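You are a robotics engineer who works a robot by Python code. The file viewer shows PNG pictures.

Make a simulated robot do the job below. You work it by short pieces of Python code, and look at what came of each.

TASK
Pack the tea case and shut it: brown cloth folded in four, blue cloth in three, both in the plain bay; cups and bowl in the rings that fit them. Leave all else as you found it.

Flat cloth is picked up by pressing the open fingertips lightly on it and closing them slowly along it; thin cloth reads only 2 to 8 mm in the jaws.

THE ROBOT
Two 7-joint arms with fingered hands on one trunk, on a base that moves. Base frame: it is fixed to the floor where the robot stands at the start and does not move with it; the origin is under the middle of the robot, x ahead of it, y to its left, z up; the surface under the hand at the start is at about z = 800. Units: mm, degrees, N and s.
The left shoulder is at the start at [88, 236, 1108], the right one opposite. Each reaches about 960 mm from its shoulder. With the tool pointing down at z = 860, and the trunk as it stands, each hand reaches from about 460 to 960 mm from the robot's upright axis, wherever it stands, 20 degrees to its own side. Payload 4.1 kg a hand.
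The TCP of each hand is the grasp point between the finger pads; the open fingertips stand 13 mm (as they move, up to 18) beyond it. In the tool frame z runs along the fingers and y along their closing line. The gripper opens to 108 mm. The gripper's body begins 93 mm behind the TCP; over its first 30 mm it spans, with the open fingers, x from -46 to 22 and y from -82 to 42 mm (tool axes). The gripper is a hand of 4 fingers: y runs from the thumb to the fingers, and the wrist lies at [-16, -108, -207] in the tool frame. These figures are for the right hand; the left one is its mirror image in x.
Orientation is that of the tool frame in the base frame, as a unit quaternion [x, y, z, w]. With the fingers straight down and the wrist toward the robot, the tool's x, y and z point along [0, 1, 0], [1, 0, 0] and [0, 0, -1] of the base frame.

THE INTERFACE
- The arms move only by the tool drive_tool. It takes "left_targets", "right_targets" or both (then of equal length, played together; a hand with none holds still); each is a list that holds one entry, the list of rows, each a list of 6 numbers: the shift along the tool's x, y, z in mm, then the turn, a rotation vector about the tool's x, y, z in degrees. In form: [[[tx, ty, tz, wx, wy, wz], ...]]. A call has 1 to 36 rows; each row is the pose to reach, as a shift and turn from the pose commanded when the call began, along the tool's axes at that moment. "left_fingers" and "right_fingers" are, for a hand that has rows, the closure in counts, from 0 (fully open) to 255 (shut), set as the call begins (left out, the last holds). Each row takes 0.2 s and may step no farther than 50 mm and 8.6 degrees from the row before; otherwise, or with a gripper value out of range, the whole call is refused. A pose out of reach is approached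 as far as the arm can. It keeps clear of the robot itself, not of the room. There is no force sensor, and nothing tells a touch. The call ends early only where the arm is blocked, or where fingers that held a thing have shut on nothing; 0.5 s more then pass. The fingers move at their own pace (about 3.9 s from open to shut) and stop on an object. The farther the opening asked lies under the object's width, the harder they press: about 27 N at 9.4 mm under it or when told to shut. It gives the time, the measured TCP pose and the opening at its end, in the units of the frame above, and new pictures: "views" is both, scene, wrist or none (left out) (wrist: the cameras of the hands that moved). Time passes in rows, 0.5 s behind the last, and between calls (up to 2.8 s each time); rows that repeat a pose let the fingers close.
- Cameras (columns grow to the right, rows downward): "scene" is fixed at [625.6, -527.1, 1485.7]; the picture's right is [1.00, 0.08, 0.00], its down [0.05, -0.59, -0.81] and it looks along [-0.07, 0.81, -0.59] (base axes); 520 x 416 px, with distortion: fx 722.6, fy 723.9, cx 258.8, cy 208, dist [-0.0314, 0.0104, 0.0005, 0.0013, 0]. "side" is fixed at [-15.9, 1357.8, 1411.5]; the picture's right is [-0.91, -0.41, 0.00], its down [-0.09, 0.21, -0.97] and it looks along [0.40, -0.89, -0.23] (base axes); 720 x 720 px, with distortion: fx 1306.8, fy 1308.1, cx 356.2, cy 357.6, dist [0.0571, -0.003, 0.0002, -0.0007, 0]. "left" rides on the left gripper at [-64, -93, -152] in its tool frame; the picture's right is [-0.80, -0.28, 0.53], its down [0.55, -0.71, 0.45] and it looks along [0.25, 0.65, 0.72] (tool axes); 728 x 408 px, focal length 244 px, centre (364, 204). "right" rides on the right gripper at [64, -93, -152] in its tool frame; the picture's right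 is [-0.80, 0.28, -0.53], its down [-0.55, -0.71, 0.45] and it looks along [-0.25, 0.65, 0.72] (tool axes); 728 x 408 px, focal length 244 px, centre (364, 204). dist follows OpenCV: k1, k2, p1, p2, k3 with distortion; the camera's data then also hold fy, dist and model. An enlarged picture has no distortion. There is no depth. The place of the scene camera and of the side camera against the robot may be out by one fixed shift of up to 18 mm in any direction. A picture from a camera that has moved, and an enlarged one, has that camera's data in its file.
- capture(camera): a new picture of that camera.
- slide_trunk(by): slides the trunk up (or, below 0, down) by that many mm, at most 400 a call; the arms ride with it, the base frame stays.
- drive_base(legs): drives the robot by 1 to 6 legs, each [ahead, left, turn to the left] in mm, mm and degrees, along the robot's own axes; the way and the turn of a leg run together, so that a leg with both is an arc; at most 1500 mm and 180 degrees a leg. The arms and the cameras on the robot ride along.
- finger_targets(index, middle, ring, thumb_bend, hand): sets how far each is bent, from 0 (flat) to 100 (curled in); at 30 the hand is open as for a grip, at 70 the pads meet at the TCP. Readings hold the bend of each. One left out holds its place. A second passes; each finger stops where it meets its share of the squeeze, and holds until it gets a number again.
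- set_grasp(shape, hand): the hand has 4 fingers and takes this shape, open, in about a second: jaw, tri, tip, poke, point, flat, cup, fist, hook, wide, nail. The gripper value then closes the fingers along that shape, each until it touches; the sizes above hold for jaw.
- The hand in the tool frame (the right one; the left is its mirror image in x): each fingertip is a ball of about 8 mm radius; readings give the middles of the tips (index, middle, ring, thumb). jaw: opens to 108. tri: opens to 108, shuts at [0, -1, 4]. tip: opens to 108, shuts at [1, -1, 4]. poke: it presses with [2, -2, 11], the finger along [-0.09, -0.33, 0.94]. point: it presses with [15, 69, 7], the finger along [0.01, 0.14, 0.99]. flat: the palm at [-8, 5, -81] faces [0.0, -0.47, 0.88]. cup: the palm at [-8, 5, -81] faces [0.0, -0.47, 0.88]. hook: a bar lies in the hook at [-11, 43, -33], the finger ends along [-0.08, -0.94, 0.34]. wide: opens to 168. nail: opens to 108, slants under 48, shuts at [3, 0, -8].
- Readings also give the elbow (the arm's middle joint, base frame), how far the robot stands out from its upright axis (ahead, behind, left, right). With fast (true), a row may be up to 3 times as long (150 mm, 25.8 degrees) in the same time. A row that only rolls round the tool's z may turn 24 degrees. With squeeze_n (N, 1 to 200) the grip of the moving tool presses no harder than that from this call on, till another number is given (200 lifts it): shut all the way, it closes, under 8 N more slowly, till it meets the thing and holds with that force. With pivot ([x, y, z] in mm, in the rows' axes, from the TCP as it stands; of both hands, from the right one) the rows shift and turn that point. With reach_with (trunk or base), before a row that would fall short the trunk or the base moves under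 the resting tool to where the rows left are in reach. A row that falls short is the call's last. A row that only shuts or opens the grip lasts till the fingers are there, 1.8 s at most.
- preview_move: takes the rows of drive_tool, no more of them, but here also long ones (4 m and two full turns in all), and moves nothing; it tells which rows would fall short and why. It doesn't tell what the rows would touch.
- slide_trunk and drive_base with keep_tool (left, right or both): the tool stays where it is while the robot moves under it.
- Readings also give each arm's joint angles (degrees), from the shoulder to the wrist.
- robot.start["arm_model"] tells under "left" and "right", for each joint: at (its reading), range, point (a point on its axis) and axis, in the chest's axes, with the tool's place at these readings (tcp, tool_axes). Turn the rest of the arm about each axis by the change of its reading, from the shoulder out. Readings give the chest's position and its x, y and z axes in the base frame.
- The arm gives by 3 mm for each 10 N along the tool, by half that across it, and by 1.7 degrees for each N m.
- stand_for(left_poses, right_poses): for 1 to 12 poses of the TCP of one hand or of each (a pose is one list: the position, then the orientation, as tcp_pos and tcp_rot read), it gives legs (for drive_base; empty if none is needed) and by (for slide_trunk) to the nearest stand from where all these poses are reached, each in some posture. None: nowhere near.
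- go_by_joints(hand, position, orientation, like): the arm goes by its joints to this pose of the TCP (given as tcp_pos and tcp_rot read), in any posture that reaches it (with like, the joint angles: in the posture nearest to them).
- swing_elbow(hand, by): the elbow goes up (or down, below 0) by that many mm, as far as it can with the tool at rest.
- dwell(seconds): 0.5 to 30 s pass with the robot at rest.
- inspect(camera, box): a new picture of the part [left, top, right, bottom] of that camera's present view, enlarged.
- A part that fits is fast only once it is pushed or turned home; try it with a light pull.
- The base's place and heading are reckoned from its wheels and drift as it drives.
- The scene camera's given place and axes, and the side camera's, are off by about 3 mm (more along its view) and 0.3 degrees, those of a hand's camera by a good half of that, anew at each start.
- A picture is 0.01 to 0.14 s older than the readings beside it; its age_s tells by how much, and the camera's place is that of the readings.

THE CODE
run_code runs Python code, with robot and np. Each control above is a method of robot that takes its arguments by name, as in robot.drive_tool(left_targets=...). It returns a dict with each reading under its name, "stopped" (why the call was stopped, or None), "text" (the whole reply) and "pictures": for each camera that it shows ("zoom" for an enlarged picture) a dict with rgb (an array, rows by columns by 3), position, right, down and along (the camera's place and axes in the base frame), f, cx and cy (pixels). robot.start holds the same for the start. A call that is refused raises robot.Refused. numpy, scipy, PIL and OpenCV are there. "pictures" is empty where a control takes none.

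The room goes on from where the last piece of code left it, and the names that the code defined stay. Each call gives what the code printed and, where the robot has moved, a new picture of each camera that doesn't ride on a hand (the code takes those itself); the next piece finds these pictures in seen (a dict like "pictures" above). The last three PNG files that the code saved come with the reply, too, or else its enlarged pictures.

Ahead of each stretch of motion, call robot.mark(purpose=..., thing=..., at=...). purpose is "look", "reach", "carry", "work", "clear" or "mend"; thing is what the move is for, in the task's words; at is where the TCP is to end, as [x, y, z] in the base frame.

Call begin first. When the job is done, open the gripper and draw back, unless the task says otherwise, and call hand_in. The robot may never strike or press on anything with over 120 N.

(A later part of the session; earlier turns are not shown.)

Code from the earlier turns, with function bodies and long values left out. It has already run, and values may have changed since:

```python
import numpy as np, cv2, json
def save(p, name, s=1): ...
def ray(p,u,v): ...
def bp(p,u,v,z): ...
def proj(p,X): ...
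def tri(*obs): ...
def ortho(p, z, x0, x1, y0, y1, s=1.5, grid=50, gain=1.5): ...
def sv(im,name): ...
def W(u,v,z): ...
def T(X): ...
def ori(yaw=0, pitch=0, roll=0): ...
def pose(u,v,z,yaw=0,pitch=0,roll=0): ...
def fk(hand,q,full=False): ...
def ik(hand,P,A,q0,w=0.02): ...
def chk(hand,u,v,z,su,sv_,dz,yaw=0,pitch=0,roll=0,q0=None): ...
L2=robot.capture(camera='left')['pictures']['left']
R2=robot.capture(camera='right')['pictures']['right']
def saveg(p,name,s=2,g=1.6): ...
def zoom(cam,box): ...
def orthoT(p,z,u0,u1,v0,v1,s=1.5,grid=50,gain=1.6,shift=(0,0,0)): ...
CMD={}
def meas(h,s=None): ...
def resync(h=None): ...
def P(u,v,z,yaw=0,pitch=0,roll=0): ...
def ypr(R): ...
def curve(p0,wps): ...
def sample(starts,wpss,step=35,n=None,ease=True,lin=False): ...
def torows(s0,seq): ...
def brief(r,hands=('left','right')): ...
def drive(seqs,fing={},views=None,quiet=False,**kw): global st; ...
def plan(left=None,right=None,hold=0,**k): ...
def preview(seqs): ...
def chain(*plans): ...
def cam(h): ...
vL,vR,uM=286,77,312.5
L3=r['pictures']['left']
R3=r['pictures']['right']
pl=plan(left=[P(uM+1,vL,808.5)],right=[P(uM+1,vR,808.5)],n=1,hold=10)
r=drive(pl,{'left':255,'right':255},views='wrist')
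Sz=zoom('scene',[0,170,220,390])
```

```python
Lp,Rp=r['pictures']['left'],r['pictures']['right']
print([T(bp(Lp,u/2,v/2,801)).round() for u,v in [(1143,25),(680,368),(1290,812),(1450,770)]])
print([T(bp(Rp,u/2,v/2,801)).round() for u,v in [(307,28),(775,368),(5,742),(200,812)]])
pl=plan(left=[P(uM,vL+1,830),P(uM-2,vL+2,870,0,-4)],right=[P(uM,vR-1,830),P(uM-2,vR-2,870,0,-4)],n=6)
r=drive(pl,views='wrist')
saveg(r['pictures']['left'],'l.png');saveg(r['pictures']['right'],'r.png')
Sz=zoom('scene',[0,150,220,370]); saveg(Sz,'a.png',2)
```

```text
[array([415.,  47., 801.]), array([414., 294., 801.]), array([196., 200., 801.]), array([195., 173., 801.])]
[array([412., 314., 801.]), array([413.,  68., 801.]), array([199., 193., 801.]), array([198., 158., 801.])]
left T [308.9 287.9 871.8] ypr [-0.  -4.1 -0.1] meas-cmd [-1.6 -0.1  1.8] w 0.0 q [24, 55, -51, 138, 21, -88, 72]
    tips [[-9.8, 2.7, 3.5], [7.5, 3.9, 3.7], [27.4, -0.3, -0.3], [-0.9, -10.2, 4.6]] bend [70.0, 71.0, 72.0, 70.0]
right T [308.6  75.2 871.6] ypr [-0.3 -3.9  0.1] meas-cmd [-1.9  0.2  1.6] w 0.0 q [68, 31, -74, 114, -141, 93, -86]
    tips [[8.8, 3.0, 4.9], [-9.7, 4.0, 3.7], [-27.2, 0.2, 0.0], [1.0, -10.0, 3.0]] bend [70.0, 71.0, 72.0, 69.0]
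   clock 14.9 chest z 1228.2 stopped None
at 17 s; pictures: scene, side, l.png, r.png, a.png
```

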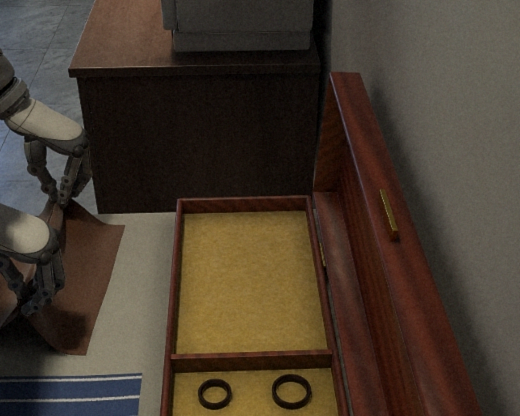

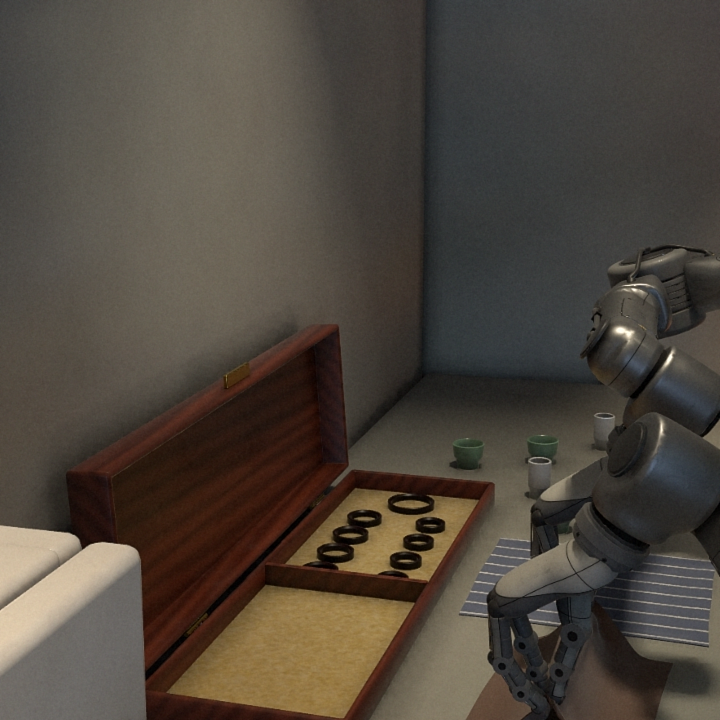

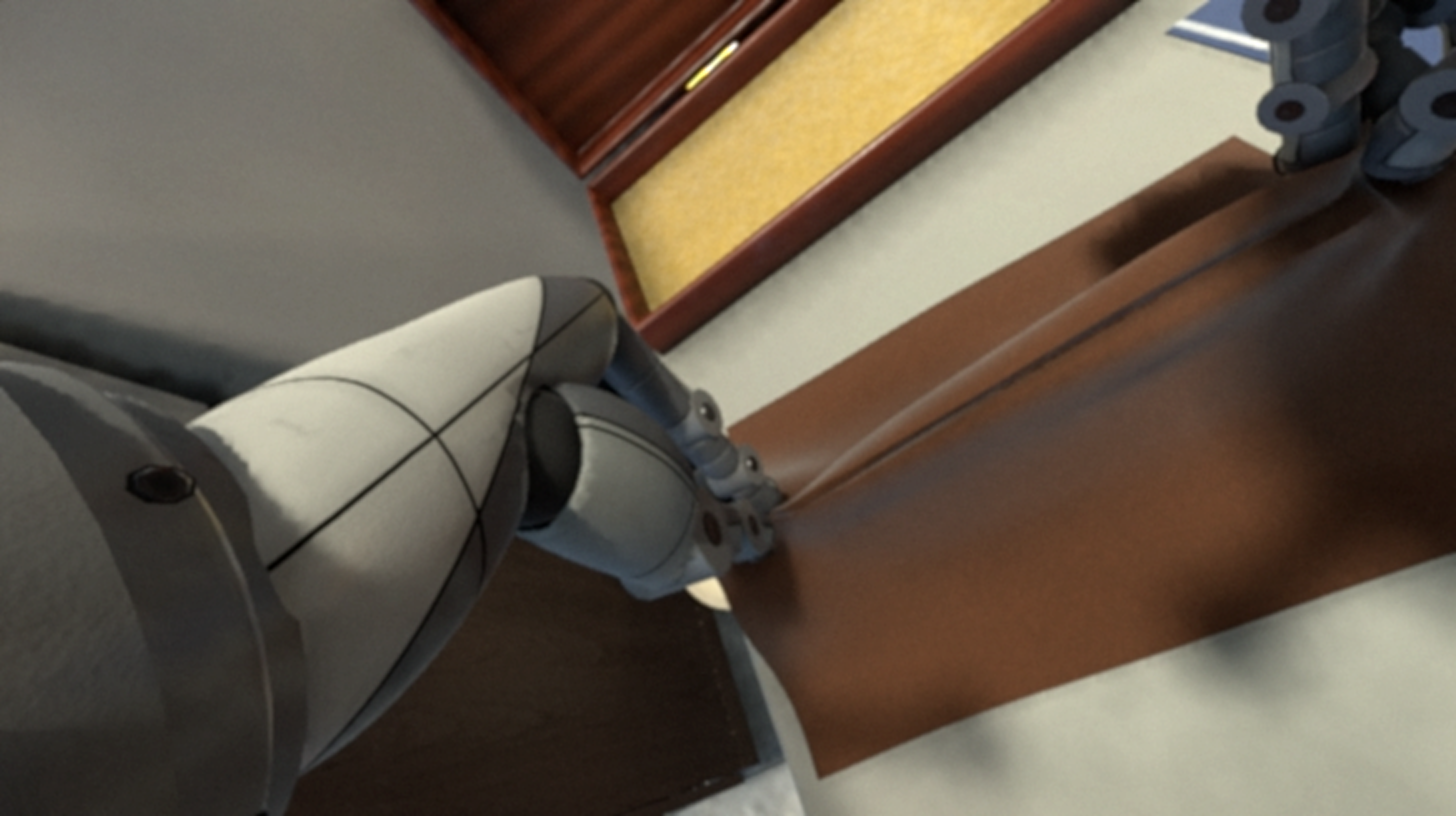

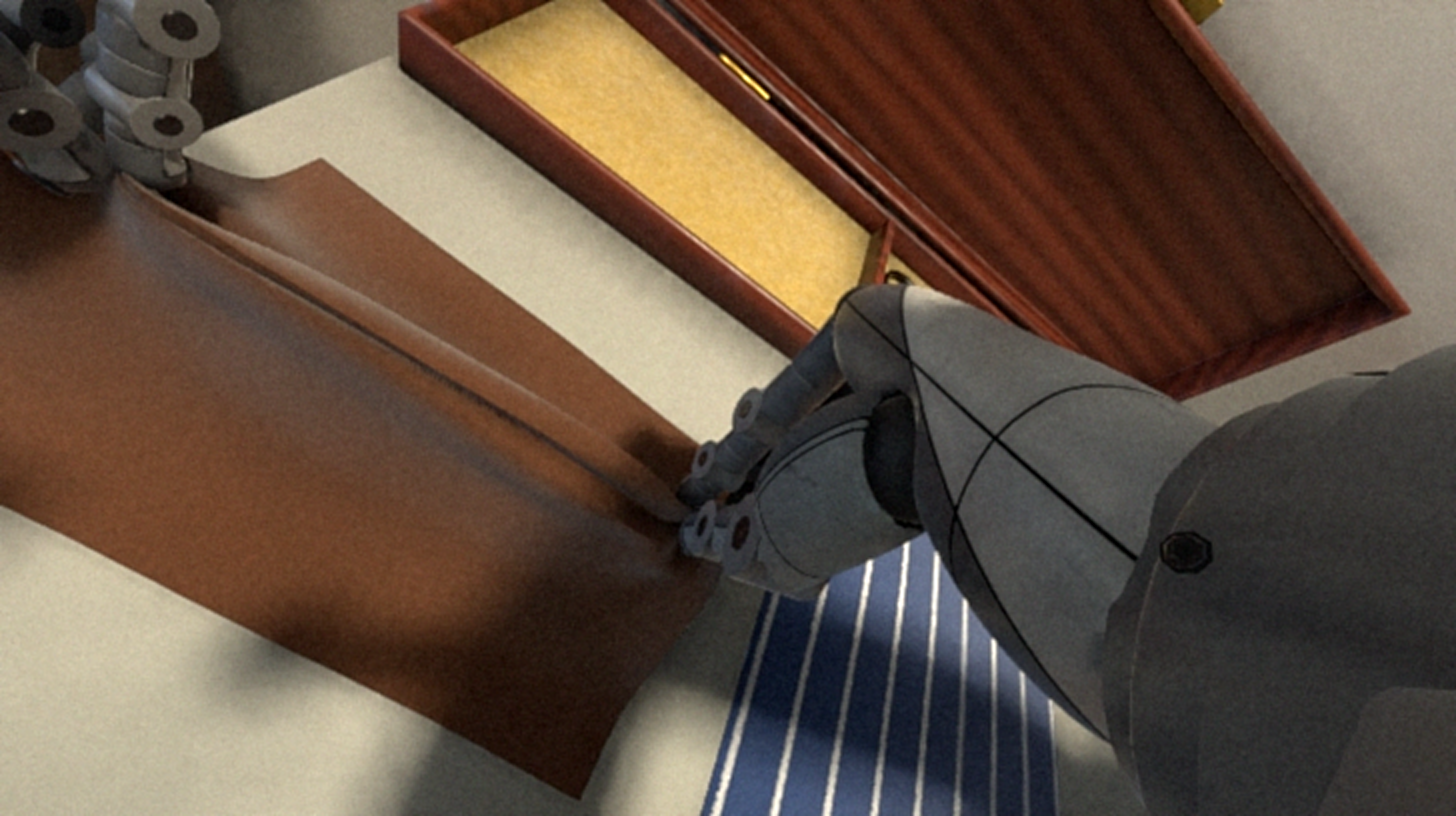

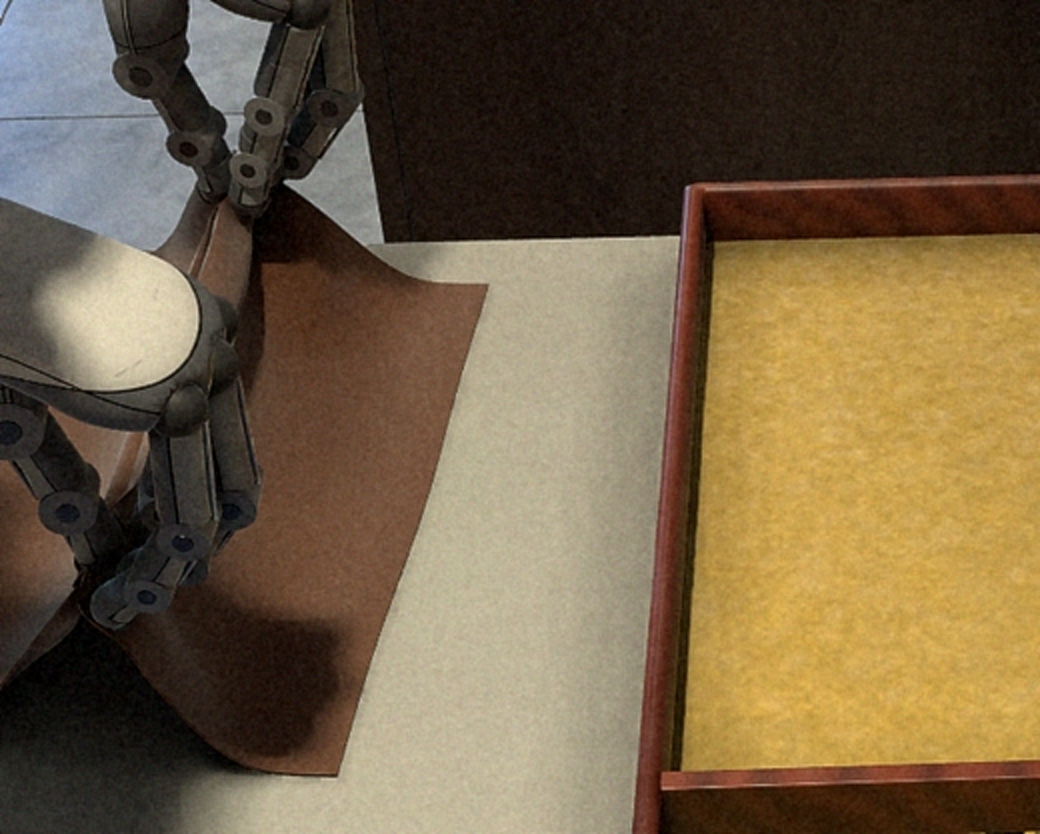

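```python
pl=plan(left=[P(288,vL+2,942,0,-15)],right=[P(288,vR-2,942,0,-15)],n=6)
r=drive(pl,views='wrist')
saveg(r['pictures']['left'],'l.png',1.5);saveg(r['pictures']['right'],'r.png',1.5)
Sz=zoom('scene',[0,110,260,370]); saveg(Sz,'a.png',2)
```

```text
left T [286.3 287.6 943.9] ypr [  0.1 -15.2  -0.2] meas-cmd [-1.7 -0.4  1.9] w 0.0 q [34, 58, -42, 144, 48, -100, 76]
    tips [[-9.8, 2.7, 3.5], [7.5, 3.9, 3.7], [27.4, -0.3, -0.3], [-0.9, -10.2, 4.6]] bend [70.0, 71.0, 72.0, 70.0]
right T [286.5  74.7 943.4] ypr [ -0.1 -14.8   0.1] meas-cmd [-1.5 -0.3  1.4] w 0.0 q [72, 33, -67, 113, -122, 96, -90]
    tips [[8.8, 3.0, 4.9], [-10.9, 3.3, 3.4], [-27.2, 0.2, 0.0], [1.1, -8.9, 2.9]] bend [70.0, 71.0, 72.0, 69.0]
   clock 22.7 chest z 1228.5 stopped None
at 24 s; pictures: scene, side, l.png, r.png, a.png
```

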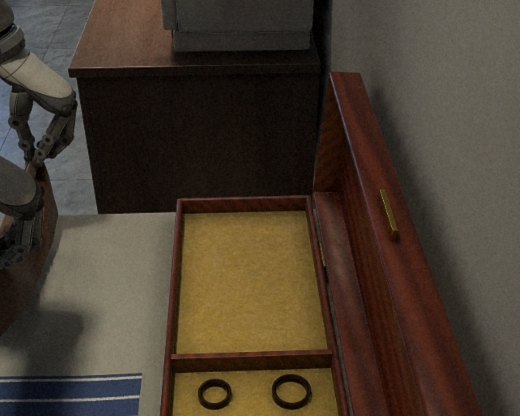

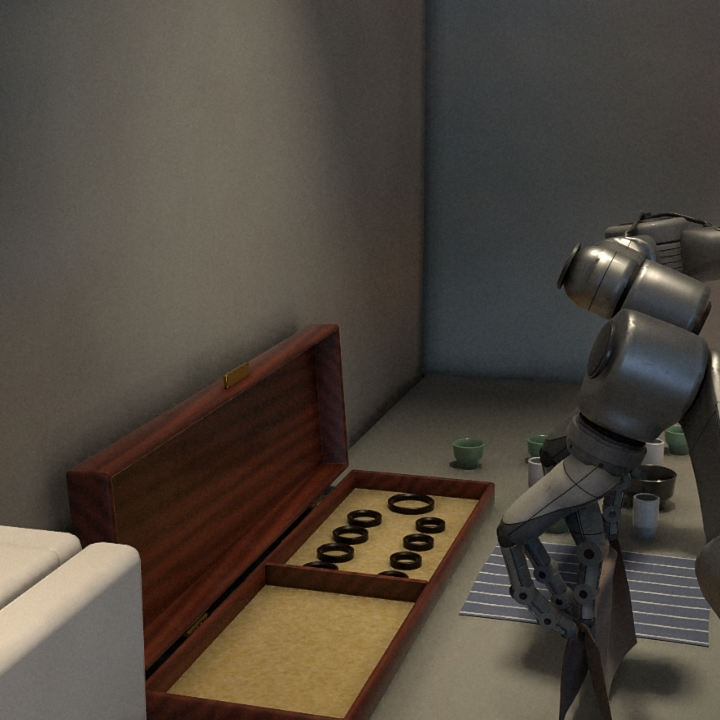

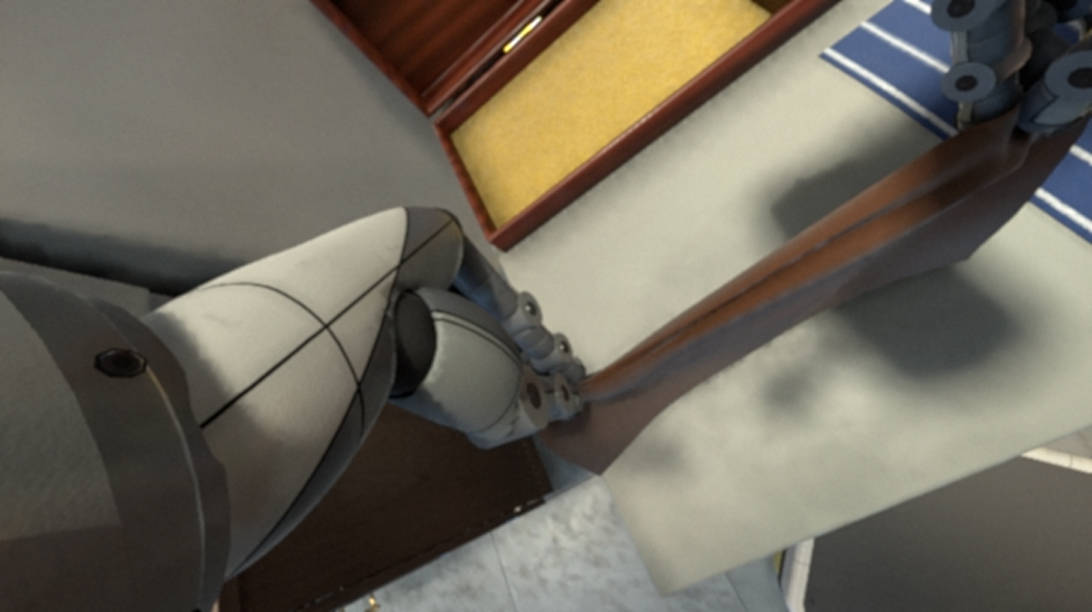

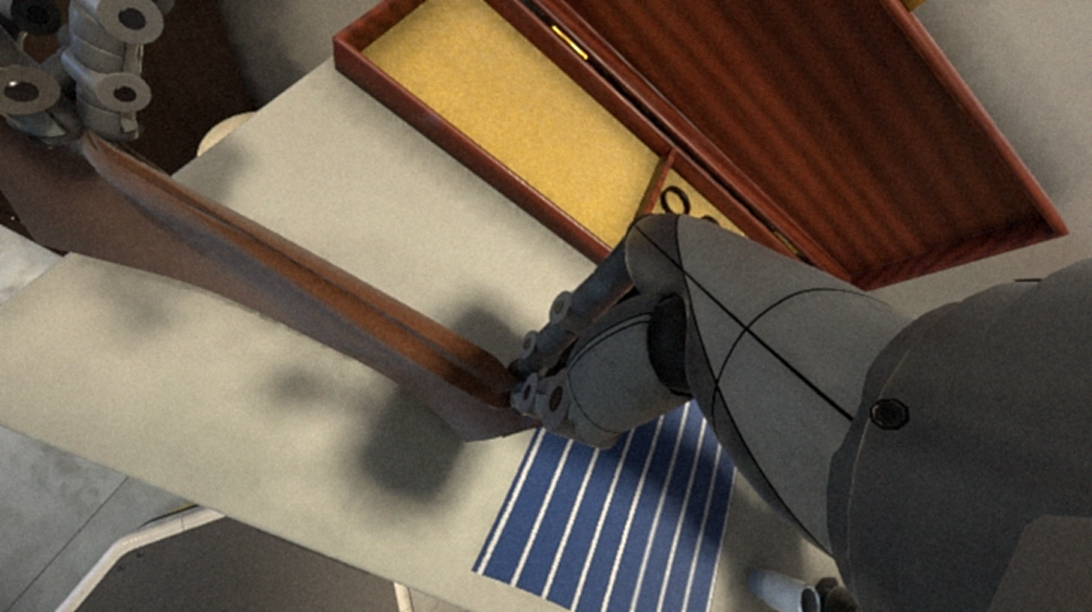

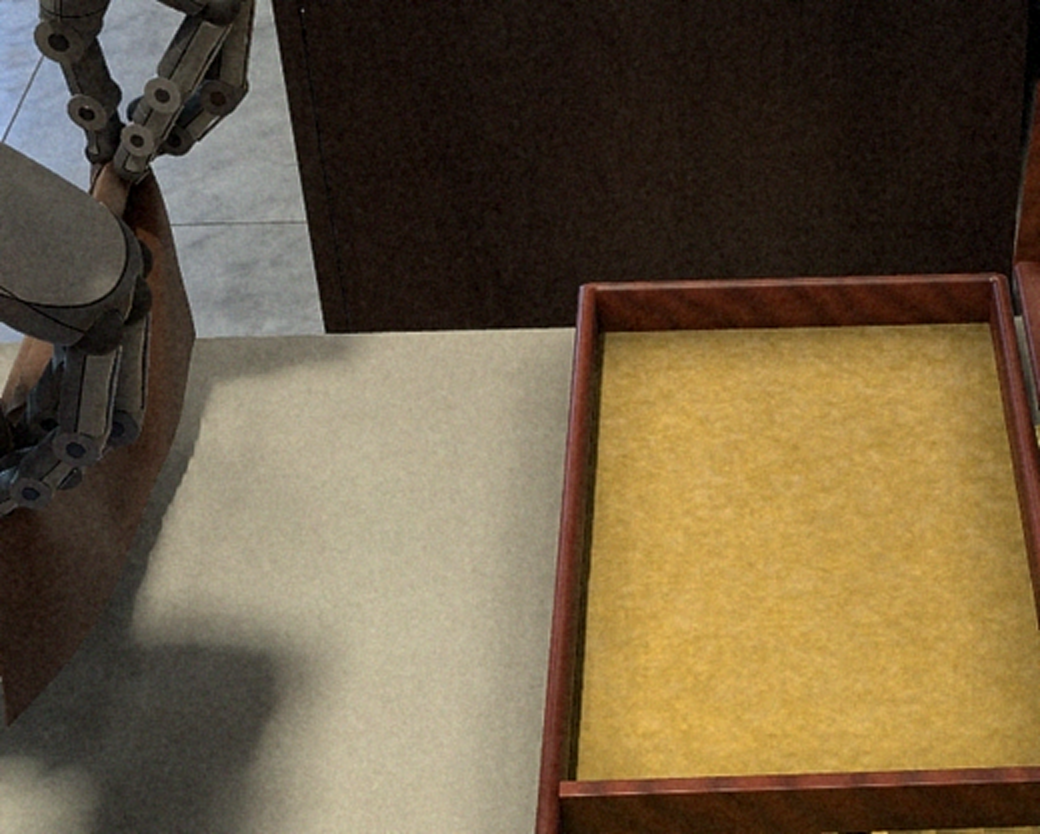

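```python
robot.mark(purpose='work',thing='brown cloth',at=[float(a) for a in W(398,vL,822)])
def both(ws,a,b): return dict(left=[P(w[0],a,w[1],0,w[2]) for w in ws],right=[P(w[0],b,w[1],0,w[2]) for w in ws])
p1=plan(**both([(236,938,-32)],vL+2,vR-2),n=5)
keep=dict(CMD); CMD.update({h:p1[h][-1] for h in p1})
p2=plan(**both([(262,918,-32),(305,892,-33),(352,860,-33),(384,834,-32),(398,822,-30)],vL+2,vR-2),n=13)
CMD.update(keep)
pl=chain(p1,p2); pv=preview(pl)
if 'every row' in pv['text']:
    r=drive(pl,views='wrist')
    saveg(r['pictures']['left'],'l.png',1.5);saveg(r['pictures']['right'],'r.png',1.5)
    Sz=zoom('scene',[0,150,220,370]); saveg(Sz,'a.png',2)
```

```text
18 rows: every row is in reach
left fingertips at the last pose, as now bent (base frame): [[359.0, 325.0, 819.0], [359.0, 342.0, 818.0], [355.0, 361.0, 823.0], [348.0, 331.0, 825.0]]
right fingertips at the last pose, as now bent (base frame): [[384.0, 132.0, 817.0], [387.0, 113.0, 819.0], [387.0, 96.0, 822.0], [375.0, 122.0, 825.0]]
left T [396.6 288.  823.1] ypr [ -0.  -30.2   0. ] meas-cmd [-1.4  0.   1.1] w 0.0 q [42, 47, -53, 106, 56, -89, 58]
    tips [[-9.8, 2.7, 3.5], [7.5, 3.9, 3.7], [27.4, -0.3, -0.3], [-0.9, -10.2, 4.6]] bend [70.0, 71.0, 72.0, 70.0]
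right T [396.6  75.3 823.4] ypr [  0.1 -30.1  -0. ] meas-cmd [-1.4  0.3  1.4] w 0.0 q [66, 25, -68, 73, -116, 81, -121]
    tips [[9.0, 4.3, 4.7], [-10.9, 3.3, 3.4], [-27.2, 0.2, 0.0], [1.1, -8.9, 2.9]] bend [70.0, 71.0, 72.0, 70.0]
   clock 28.4 chest z 1229.0 stopped None
at 28 s; pictures: scene, side, l.png, r.png, a.png
```

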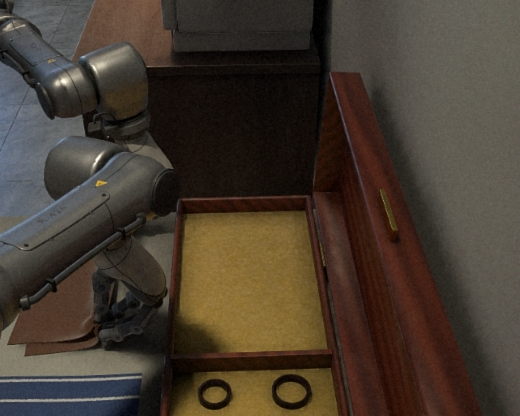

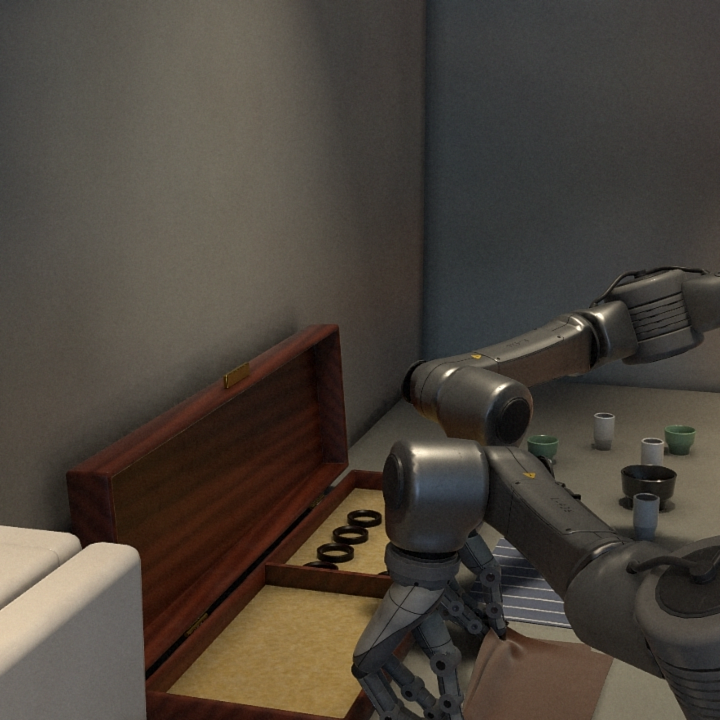

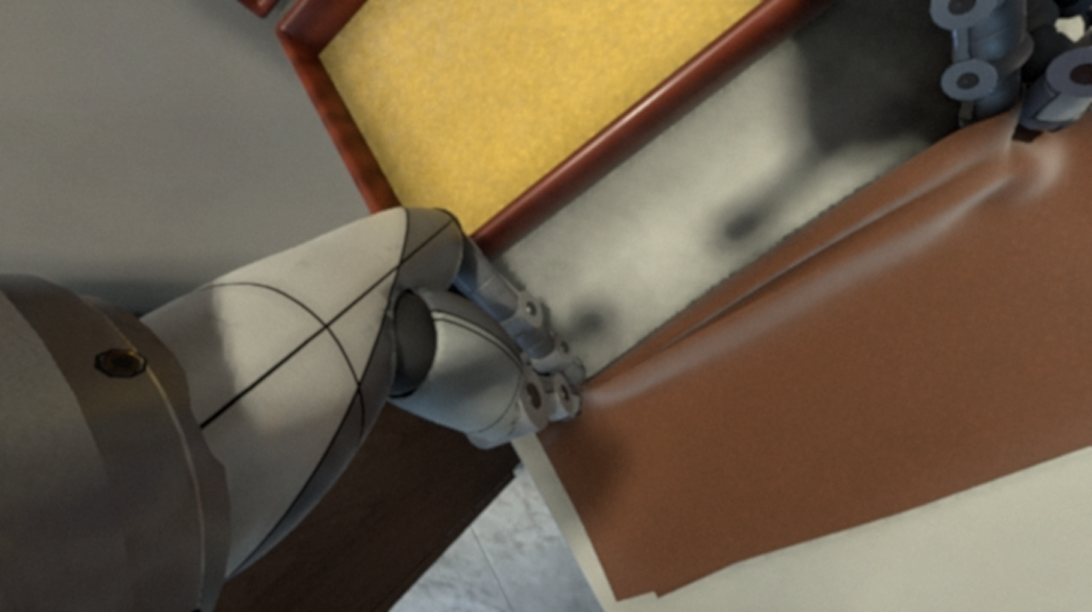

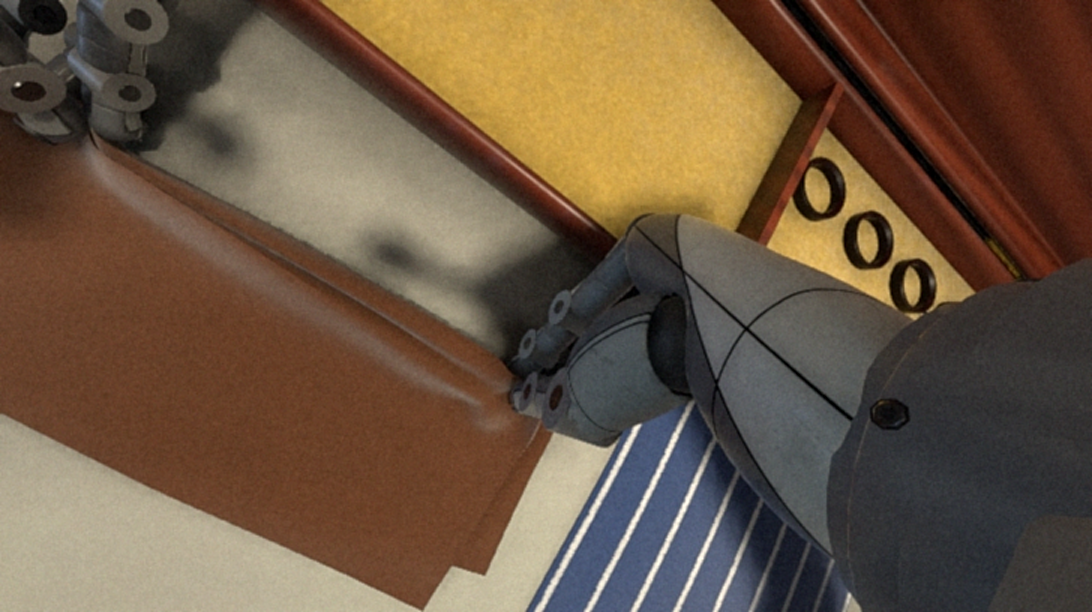

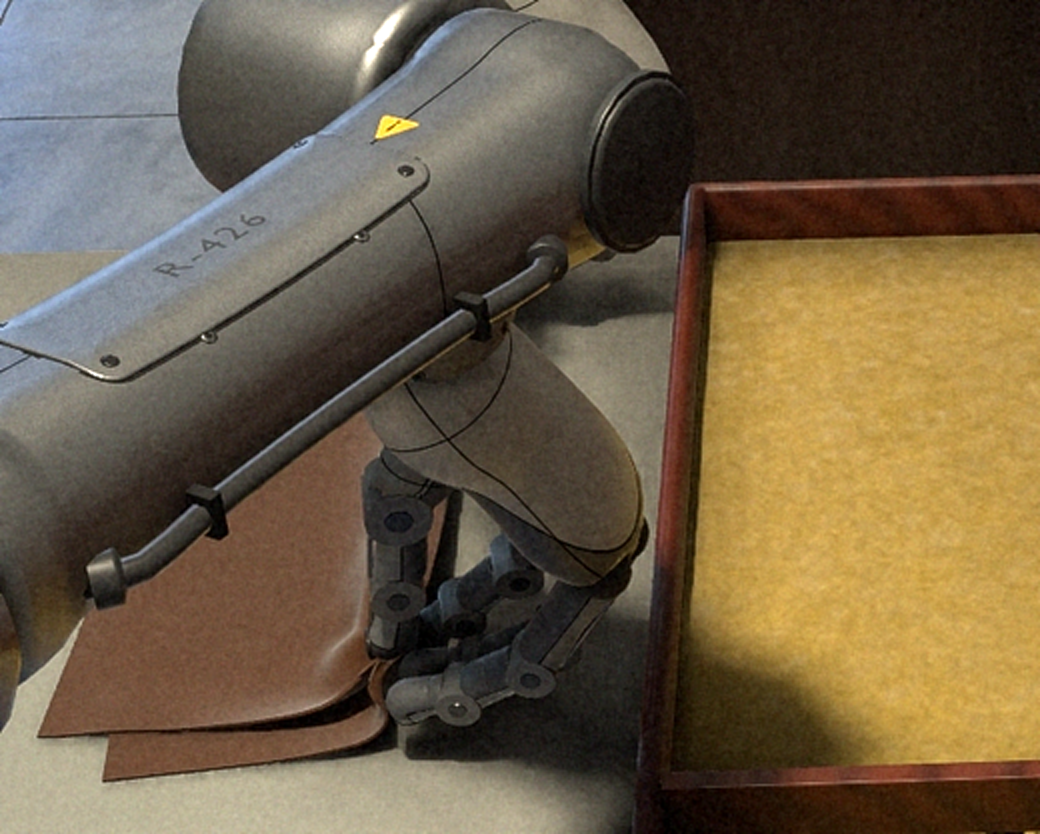

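```python
Lp,Rp=r['pictures']['left'],r['pictures']['right']
a=orthoT(Lp,803,220,470,0,350,2.5,grid=25); b=orthoT(Rp,803,220,470,0,350,2.5,grid=25)
sv(np.vstack([a,b]),'o1.png')
Sz=zoom('scene',[0,280,130,380]); saveg(Sz,'a.png',2,2)
```

```text
at 28 s; pictures: o1.png, a.png
```

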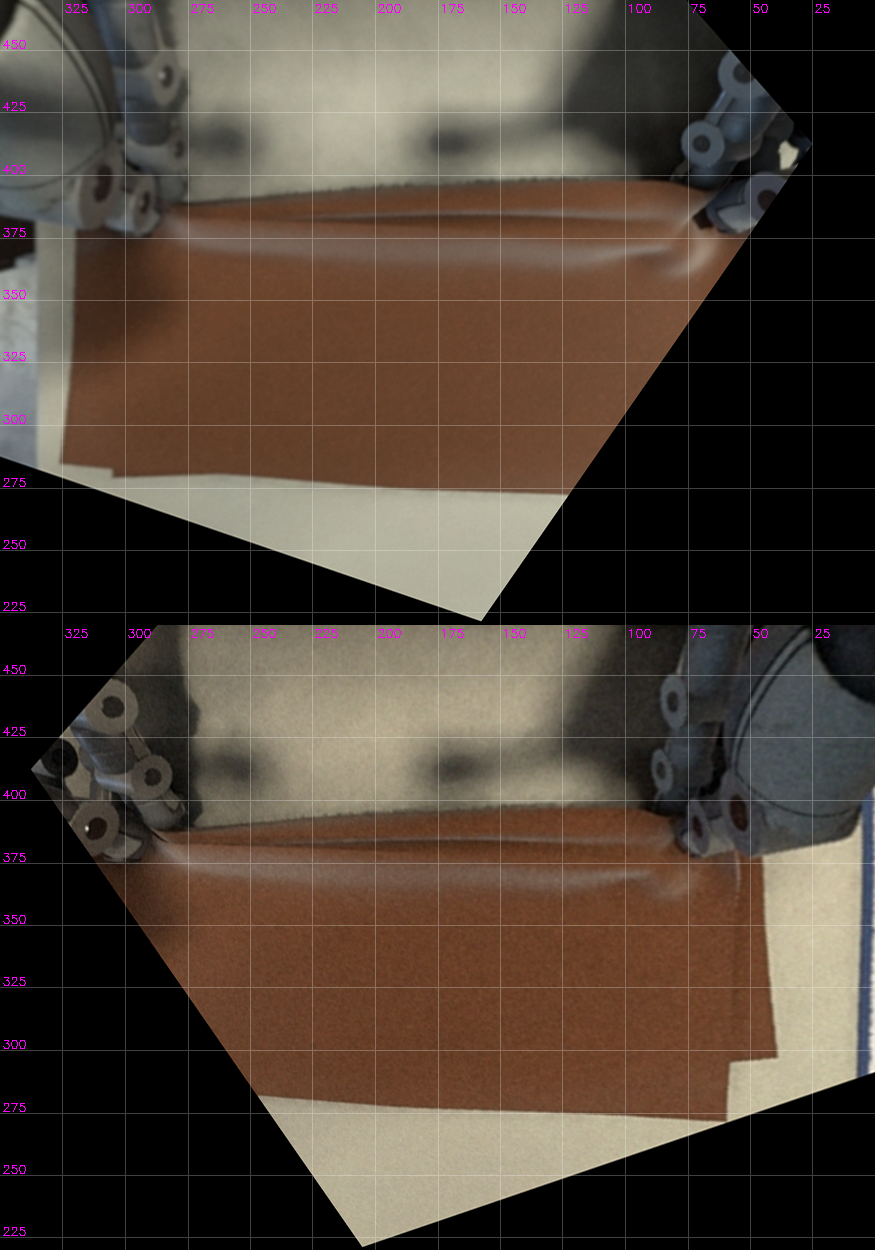

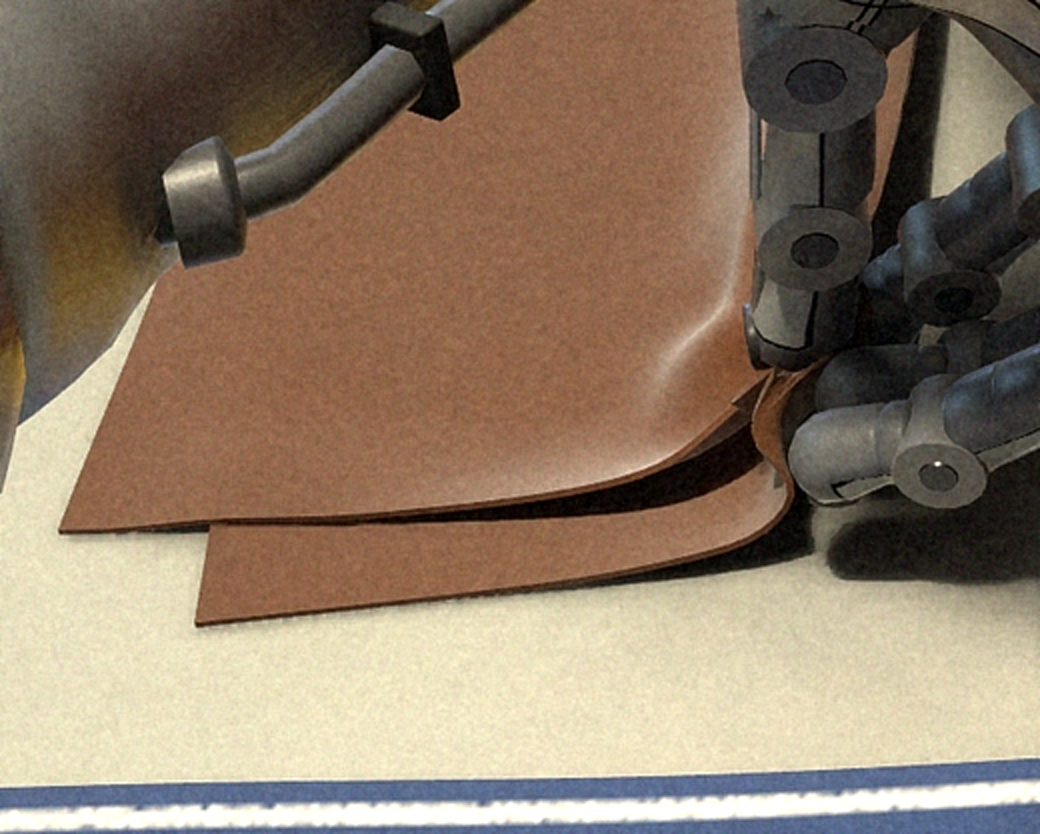

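```python
robot.mark(purpose='clear',thing='brown cloth',at=[float(a) for a in W(380,vL,910)])
def planseq(*segs):
    keep=dict(CMD); out=[]
    for kw in segs:
        p=plan(**kw); out.append(p); CMD.update({h:p[h][-1] for h in p})
    CMD.update(keep); return chain(*out)
pl=planseq(dict(**both([(404,828,-26)],vL+2,vR-2),n=5,ease=False),dict(**both([(404,855,-22),(375,910,-15)],vL+2,vR-2),n=6))
r=drive(pl,{'left':165,'right':165},views='wrist')
Lp,Rp=r['pictures']['left'],r['pictures']['right']
a=orthoT(Lp,803,220,470,0,350,2.5,grid=25); b=orthoT(Rp,803,220,470,0,350,2.5,grid=25)
sv(np.vstack([a,b]),'o1.png'); saveg(Rp,'r.png',1.5)
Sz=zoom('scene',[0,200,200,380]); saveg(Sz,'a.png',2,2)
```

```text
left T [374.2 287.7 911.2] ypr [  0.  -15.1  -0.2] meas-cmd [-0.8 -0.3  1.2] w 39.3 q [40, 55, -48, 127, 47, -91, 68]
    tips [[-9.2, 28.1, 4.1], [10.3, 27.2, 4.0], [26.7, 26.9, 0.4], [2.5, -27.4, 3.1]] bend [56.0, 56.0, 56.0, 55.0]
right T [373.6  74.9 911.2] ypr [ -0.2 -15.1  -0. ] meas-cmd [-1.4 -0.1  1.2] w 39.0 q [71, 32, -67, 97, -124, 87, -104]
    tips [[8.7, 27.3, 4.5], [-9.7, 27.3, 3.5], [-27.0, 26.9, -0.3], [-2.3, -28.4, 3.2]] bend [55.0, 56.0, 56.0, 55.0]
   clock 31.2 chest z 1228.0 stopped None
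at 31 s; pictures: scene, side, o1.png, r.png, a.png
```

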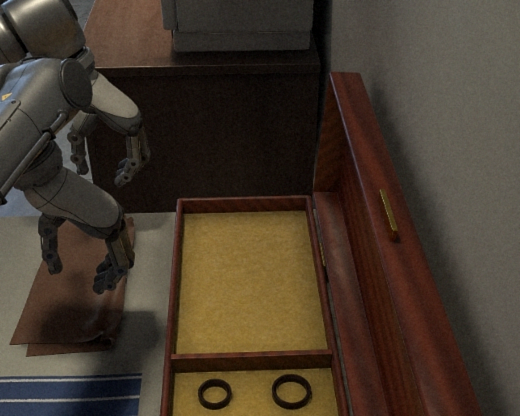

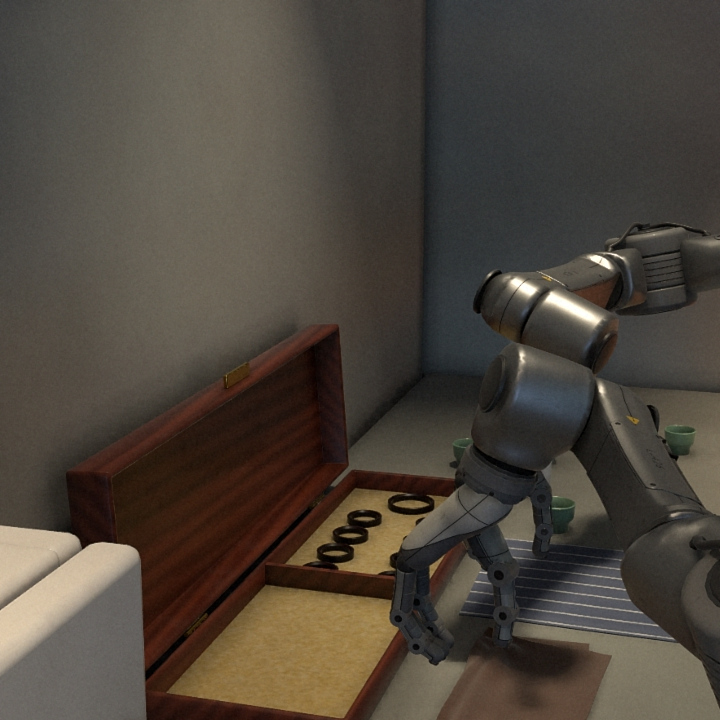

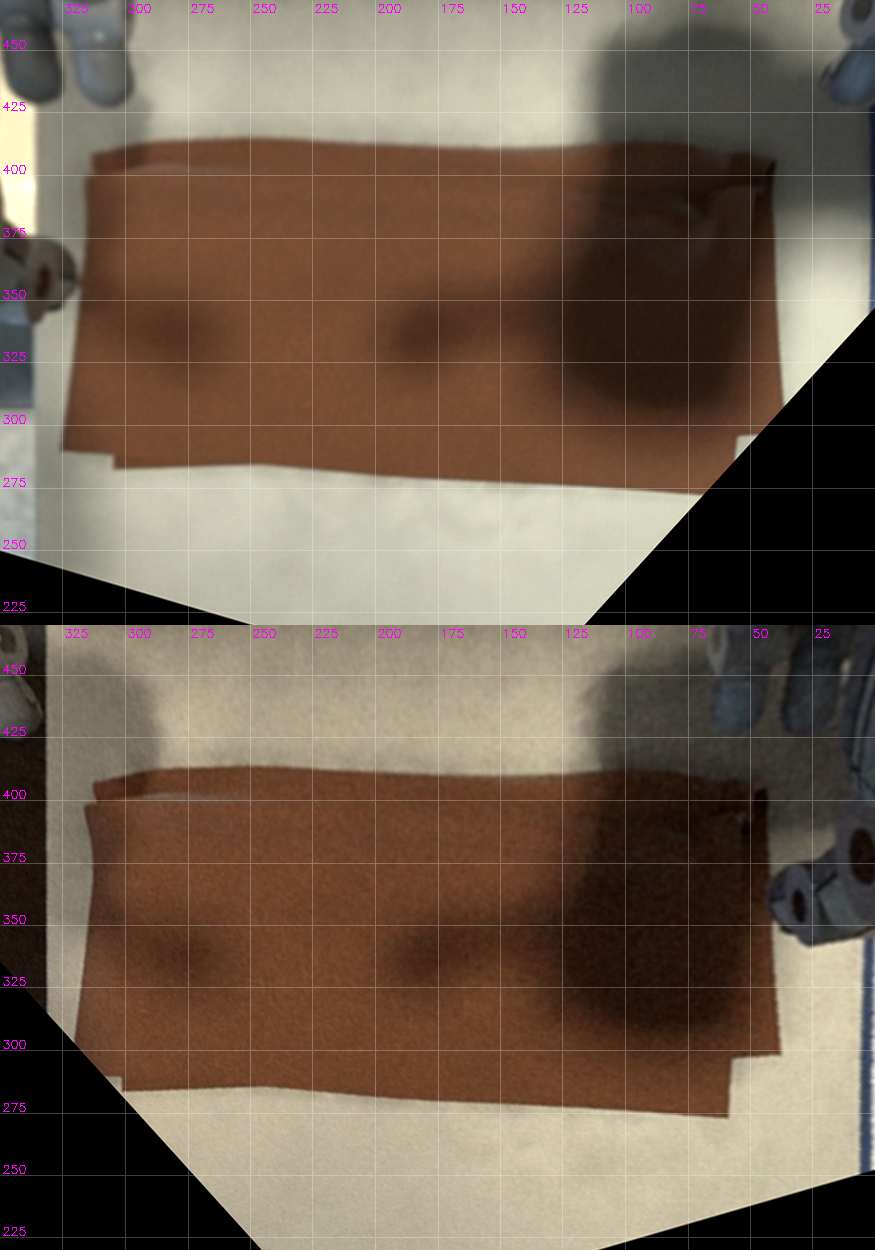

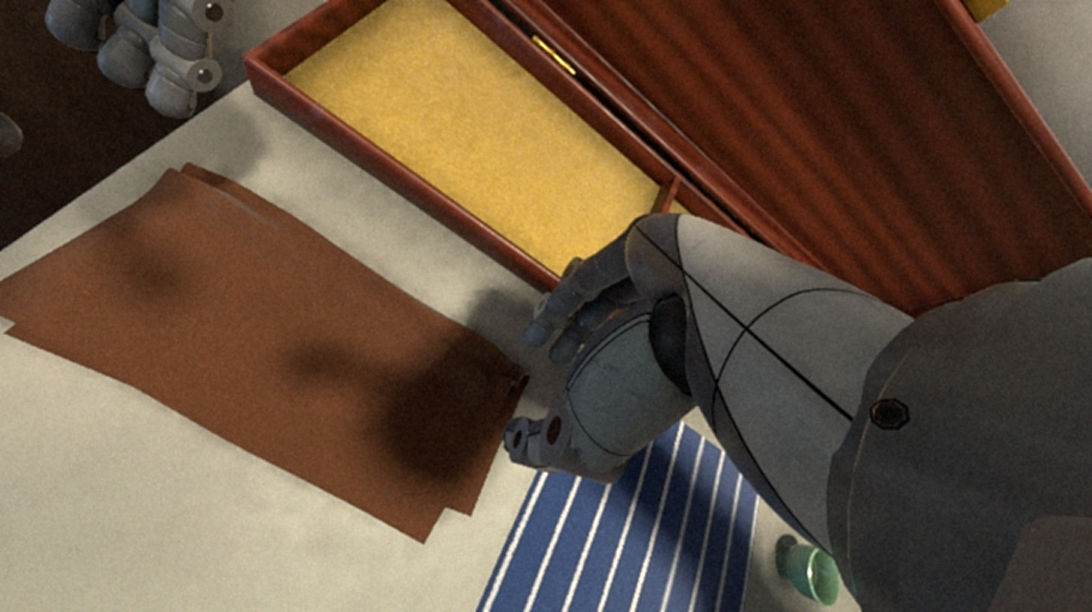

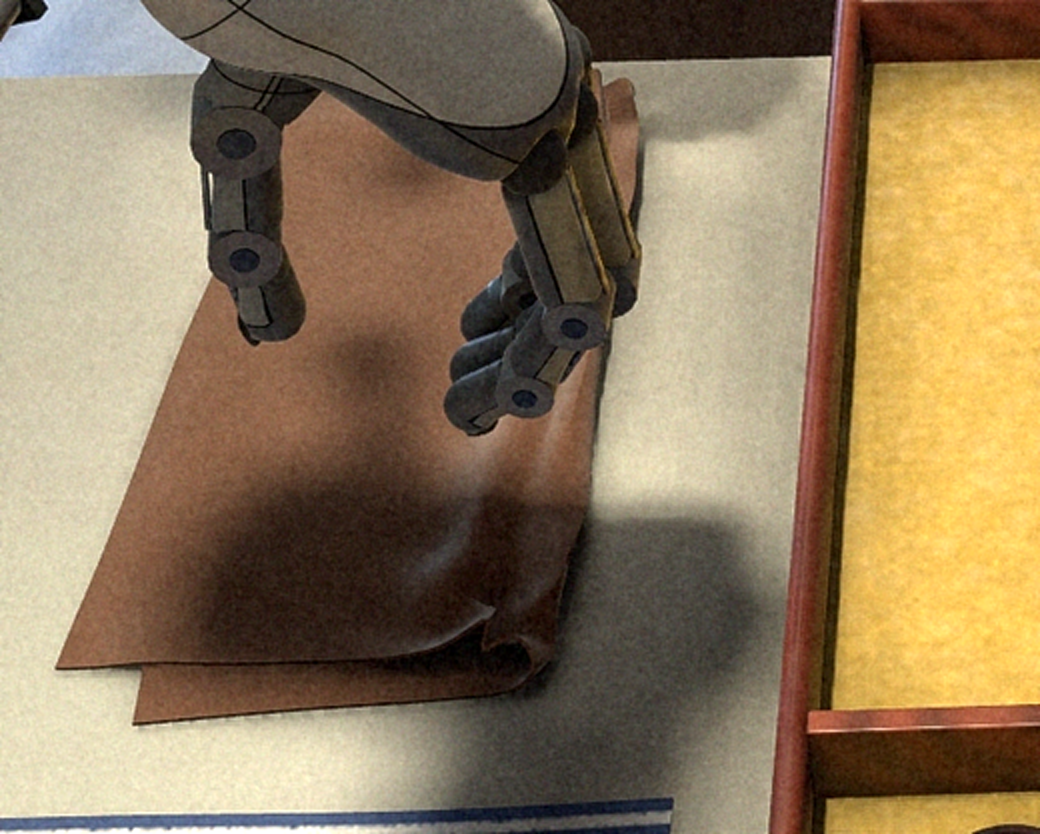

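```python
a=zoom('scene',[50,300,137,370]); saveg(a,'a.png',2,2.6)
b=zoom('side',[430,600,620,720]); saveg(b,'b.png',1.4,2.0)
c=zoom('right',[70,80,230,170]); saveg(c,'c.png',1.6,1.8)
```

```text
at 31 s; pictures: a.png, b.png, c.png
```

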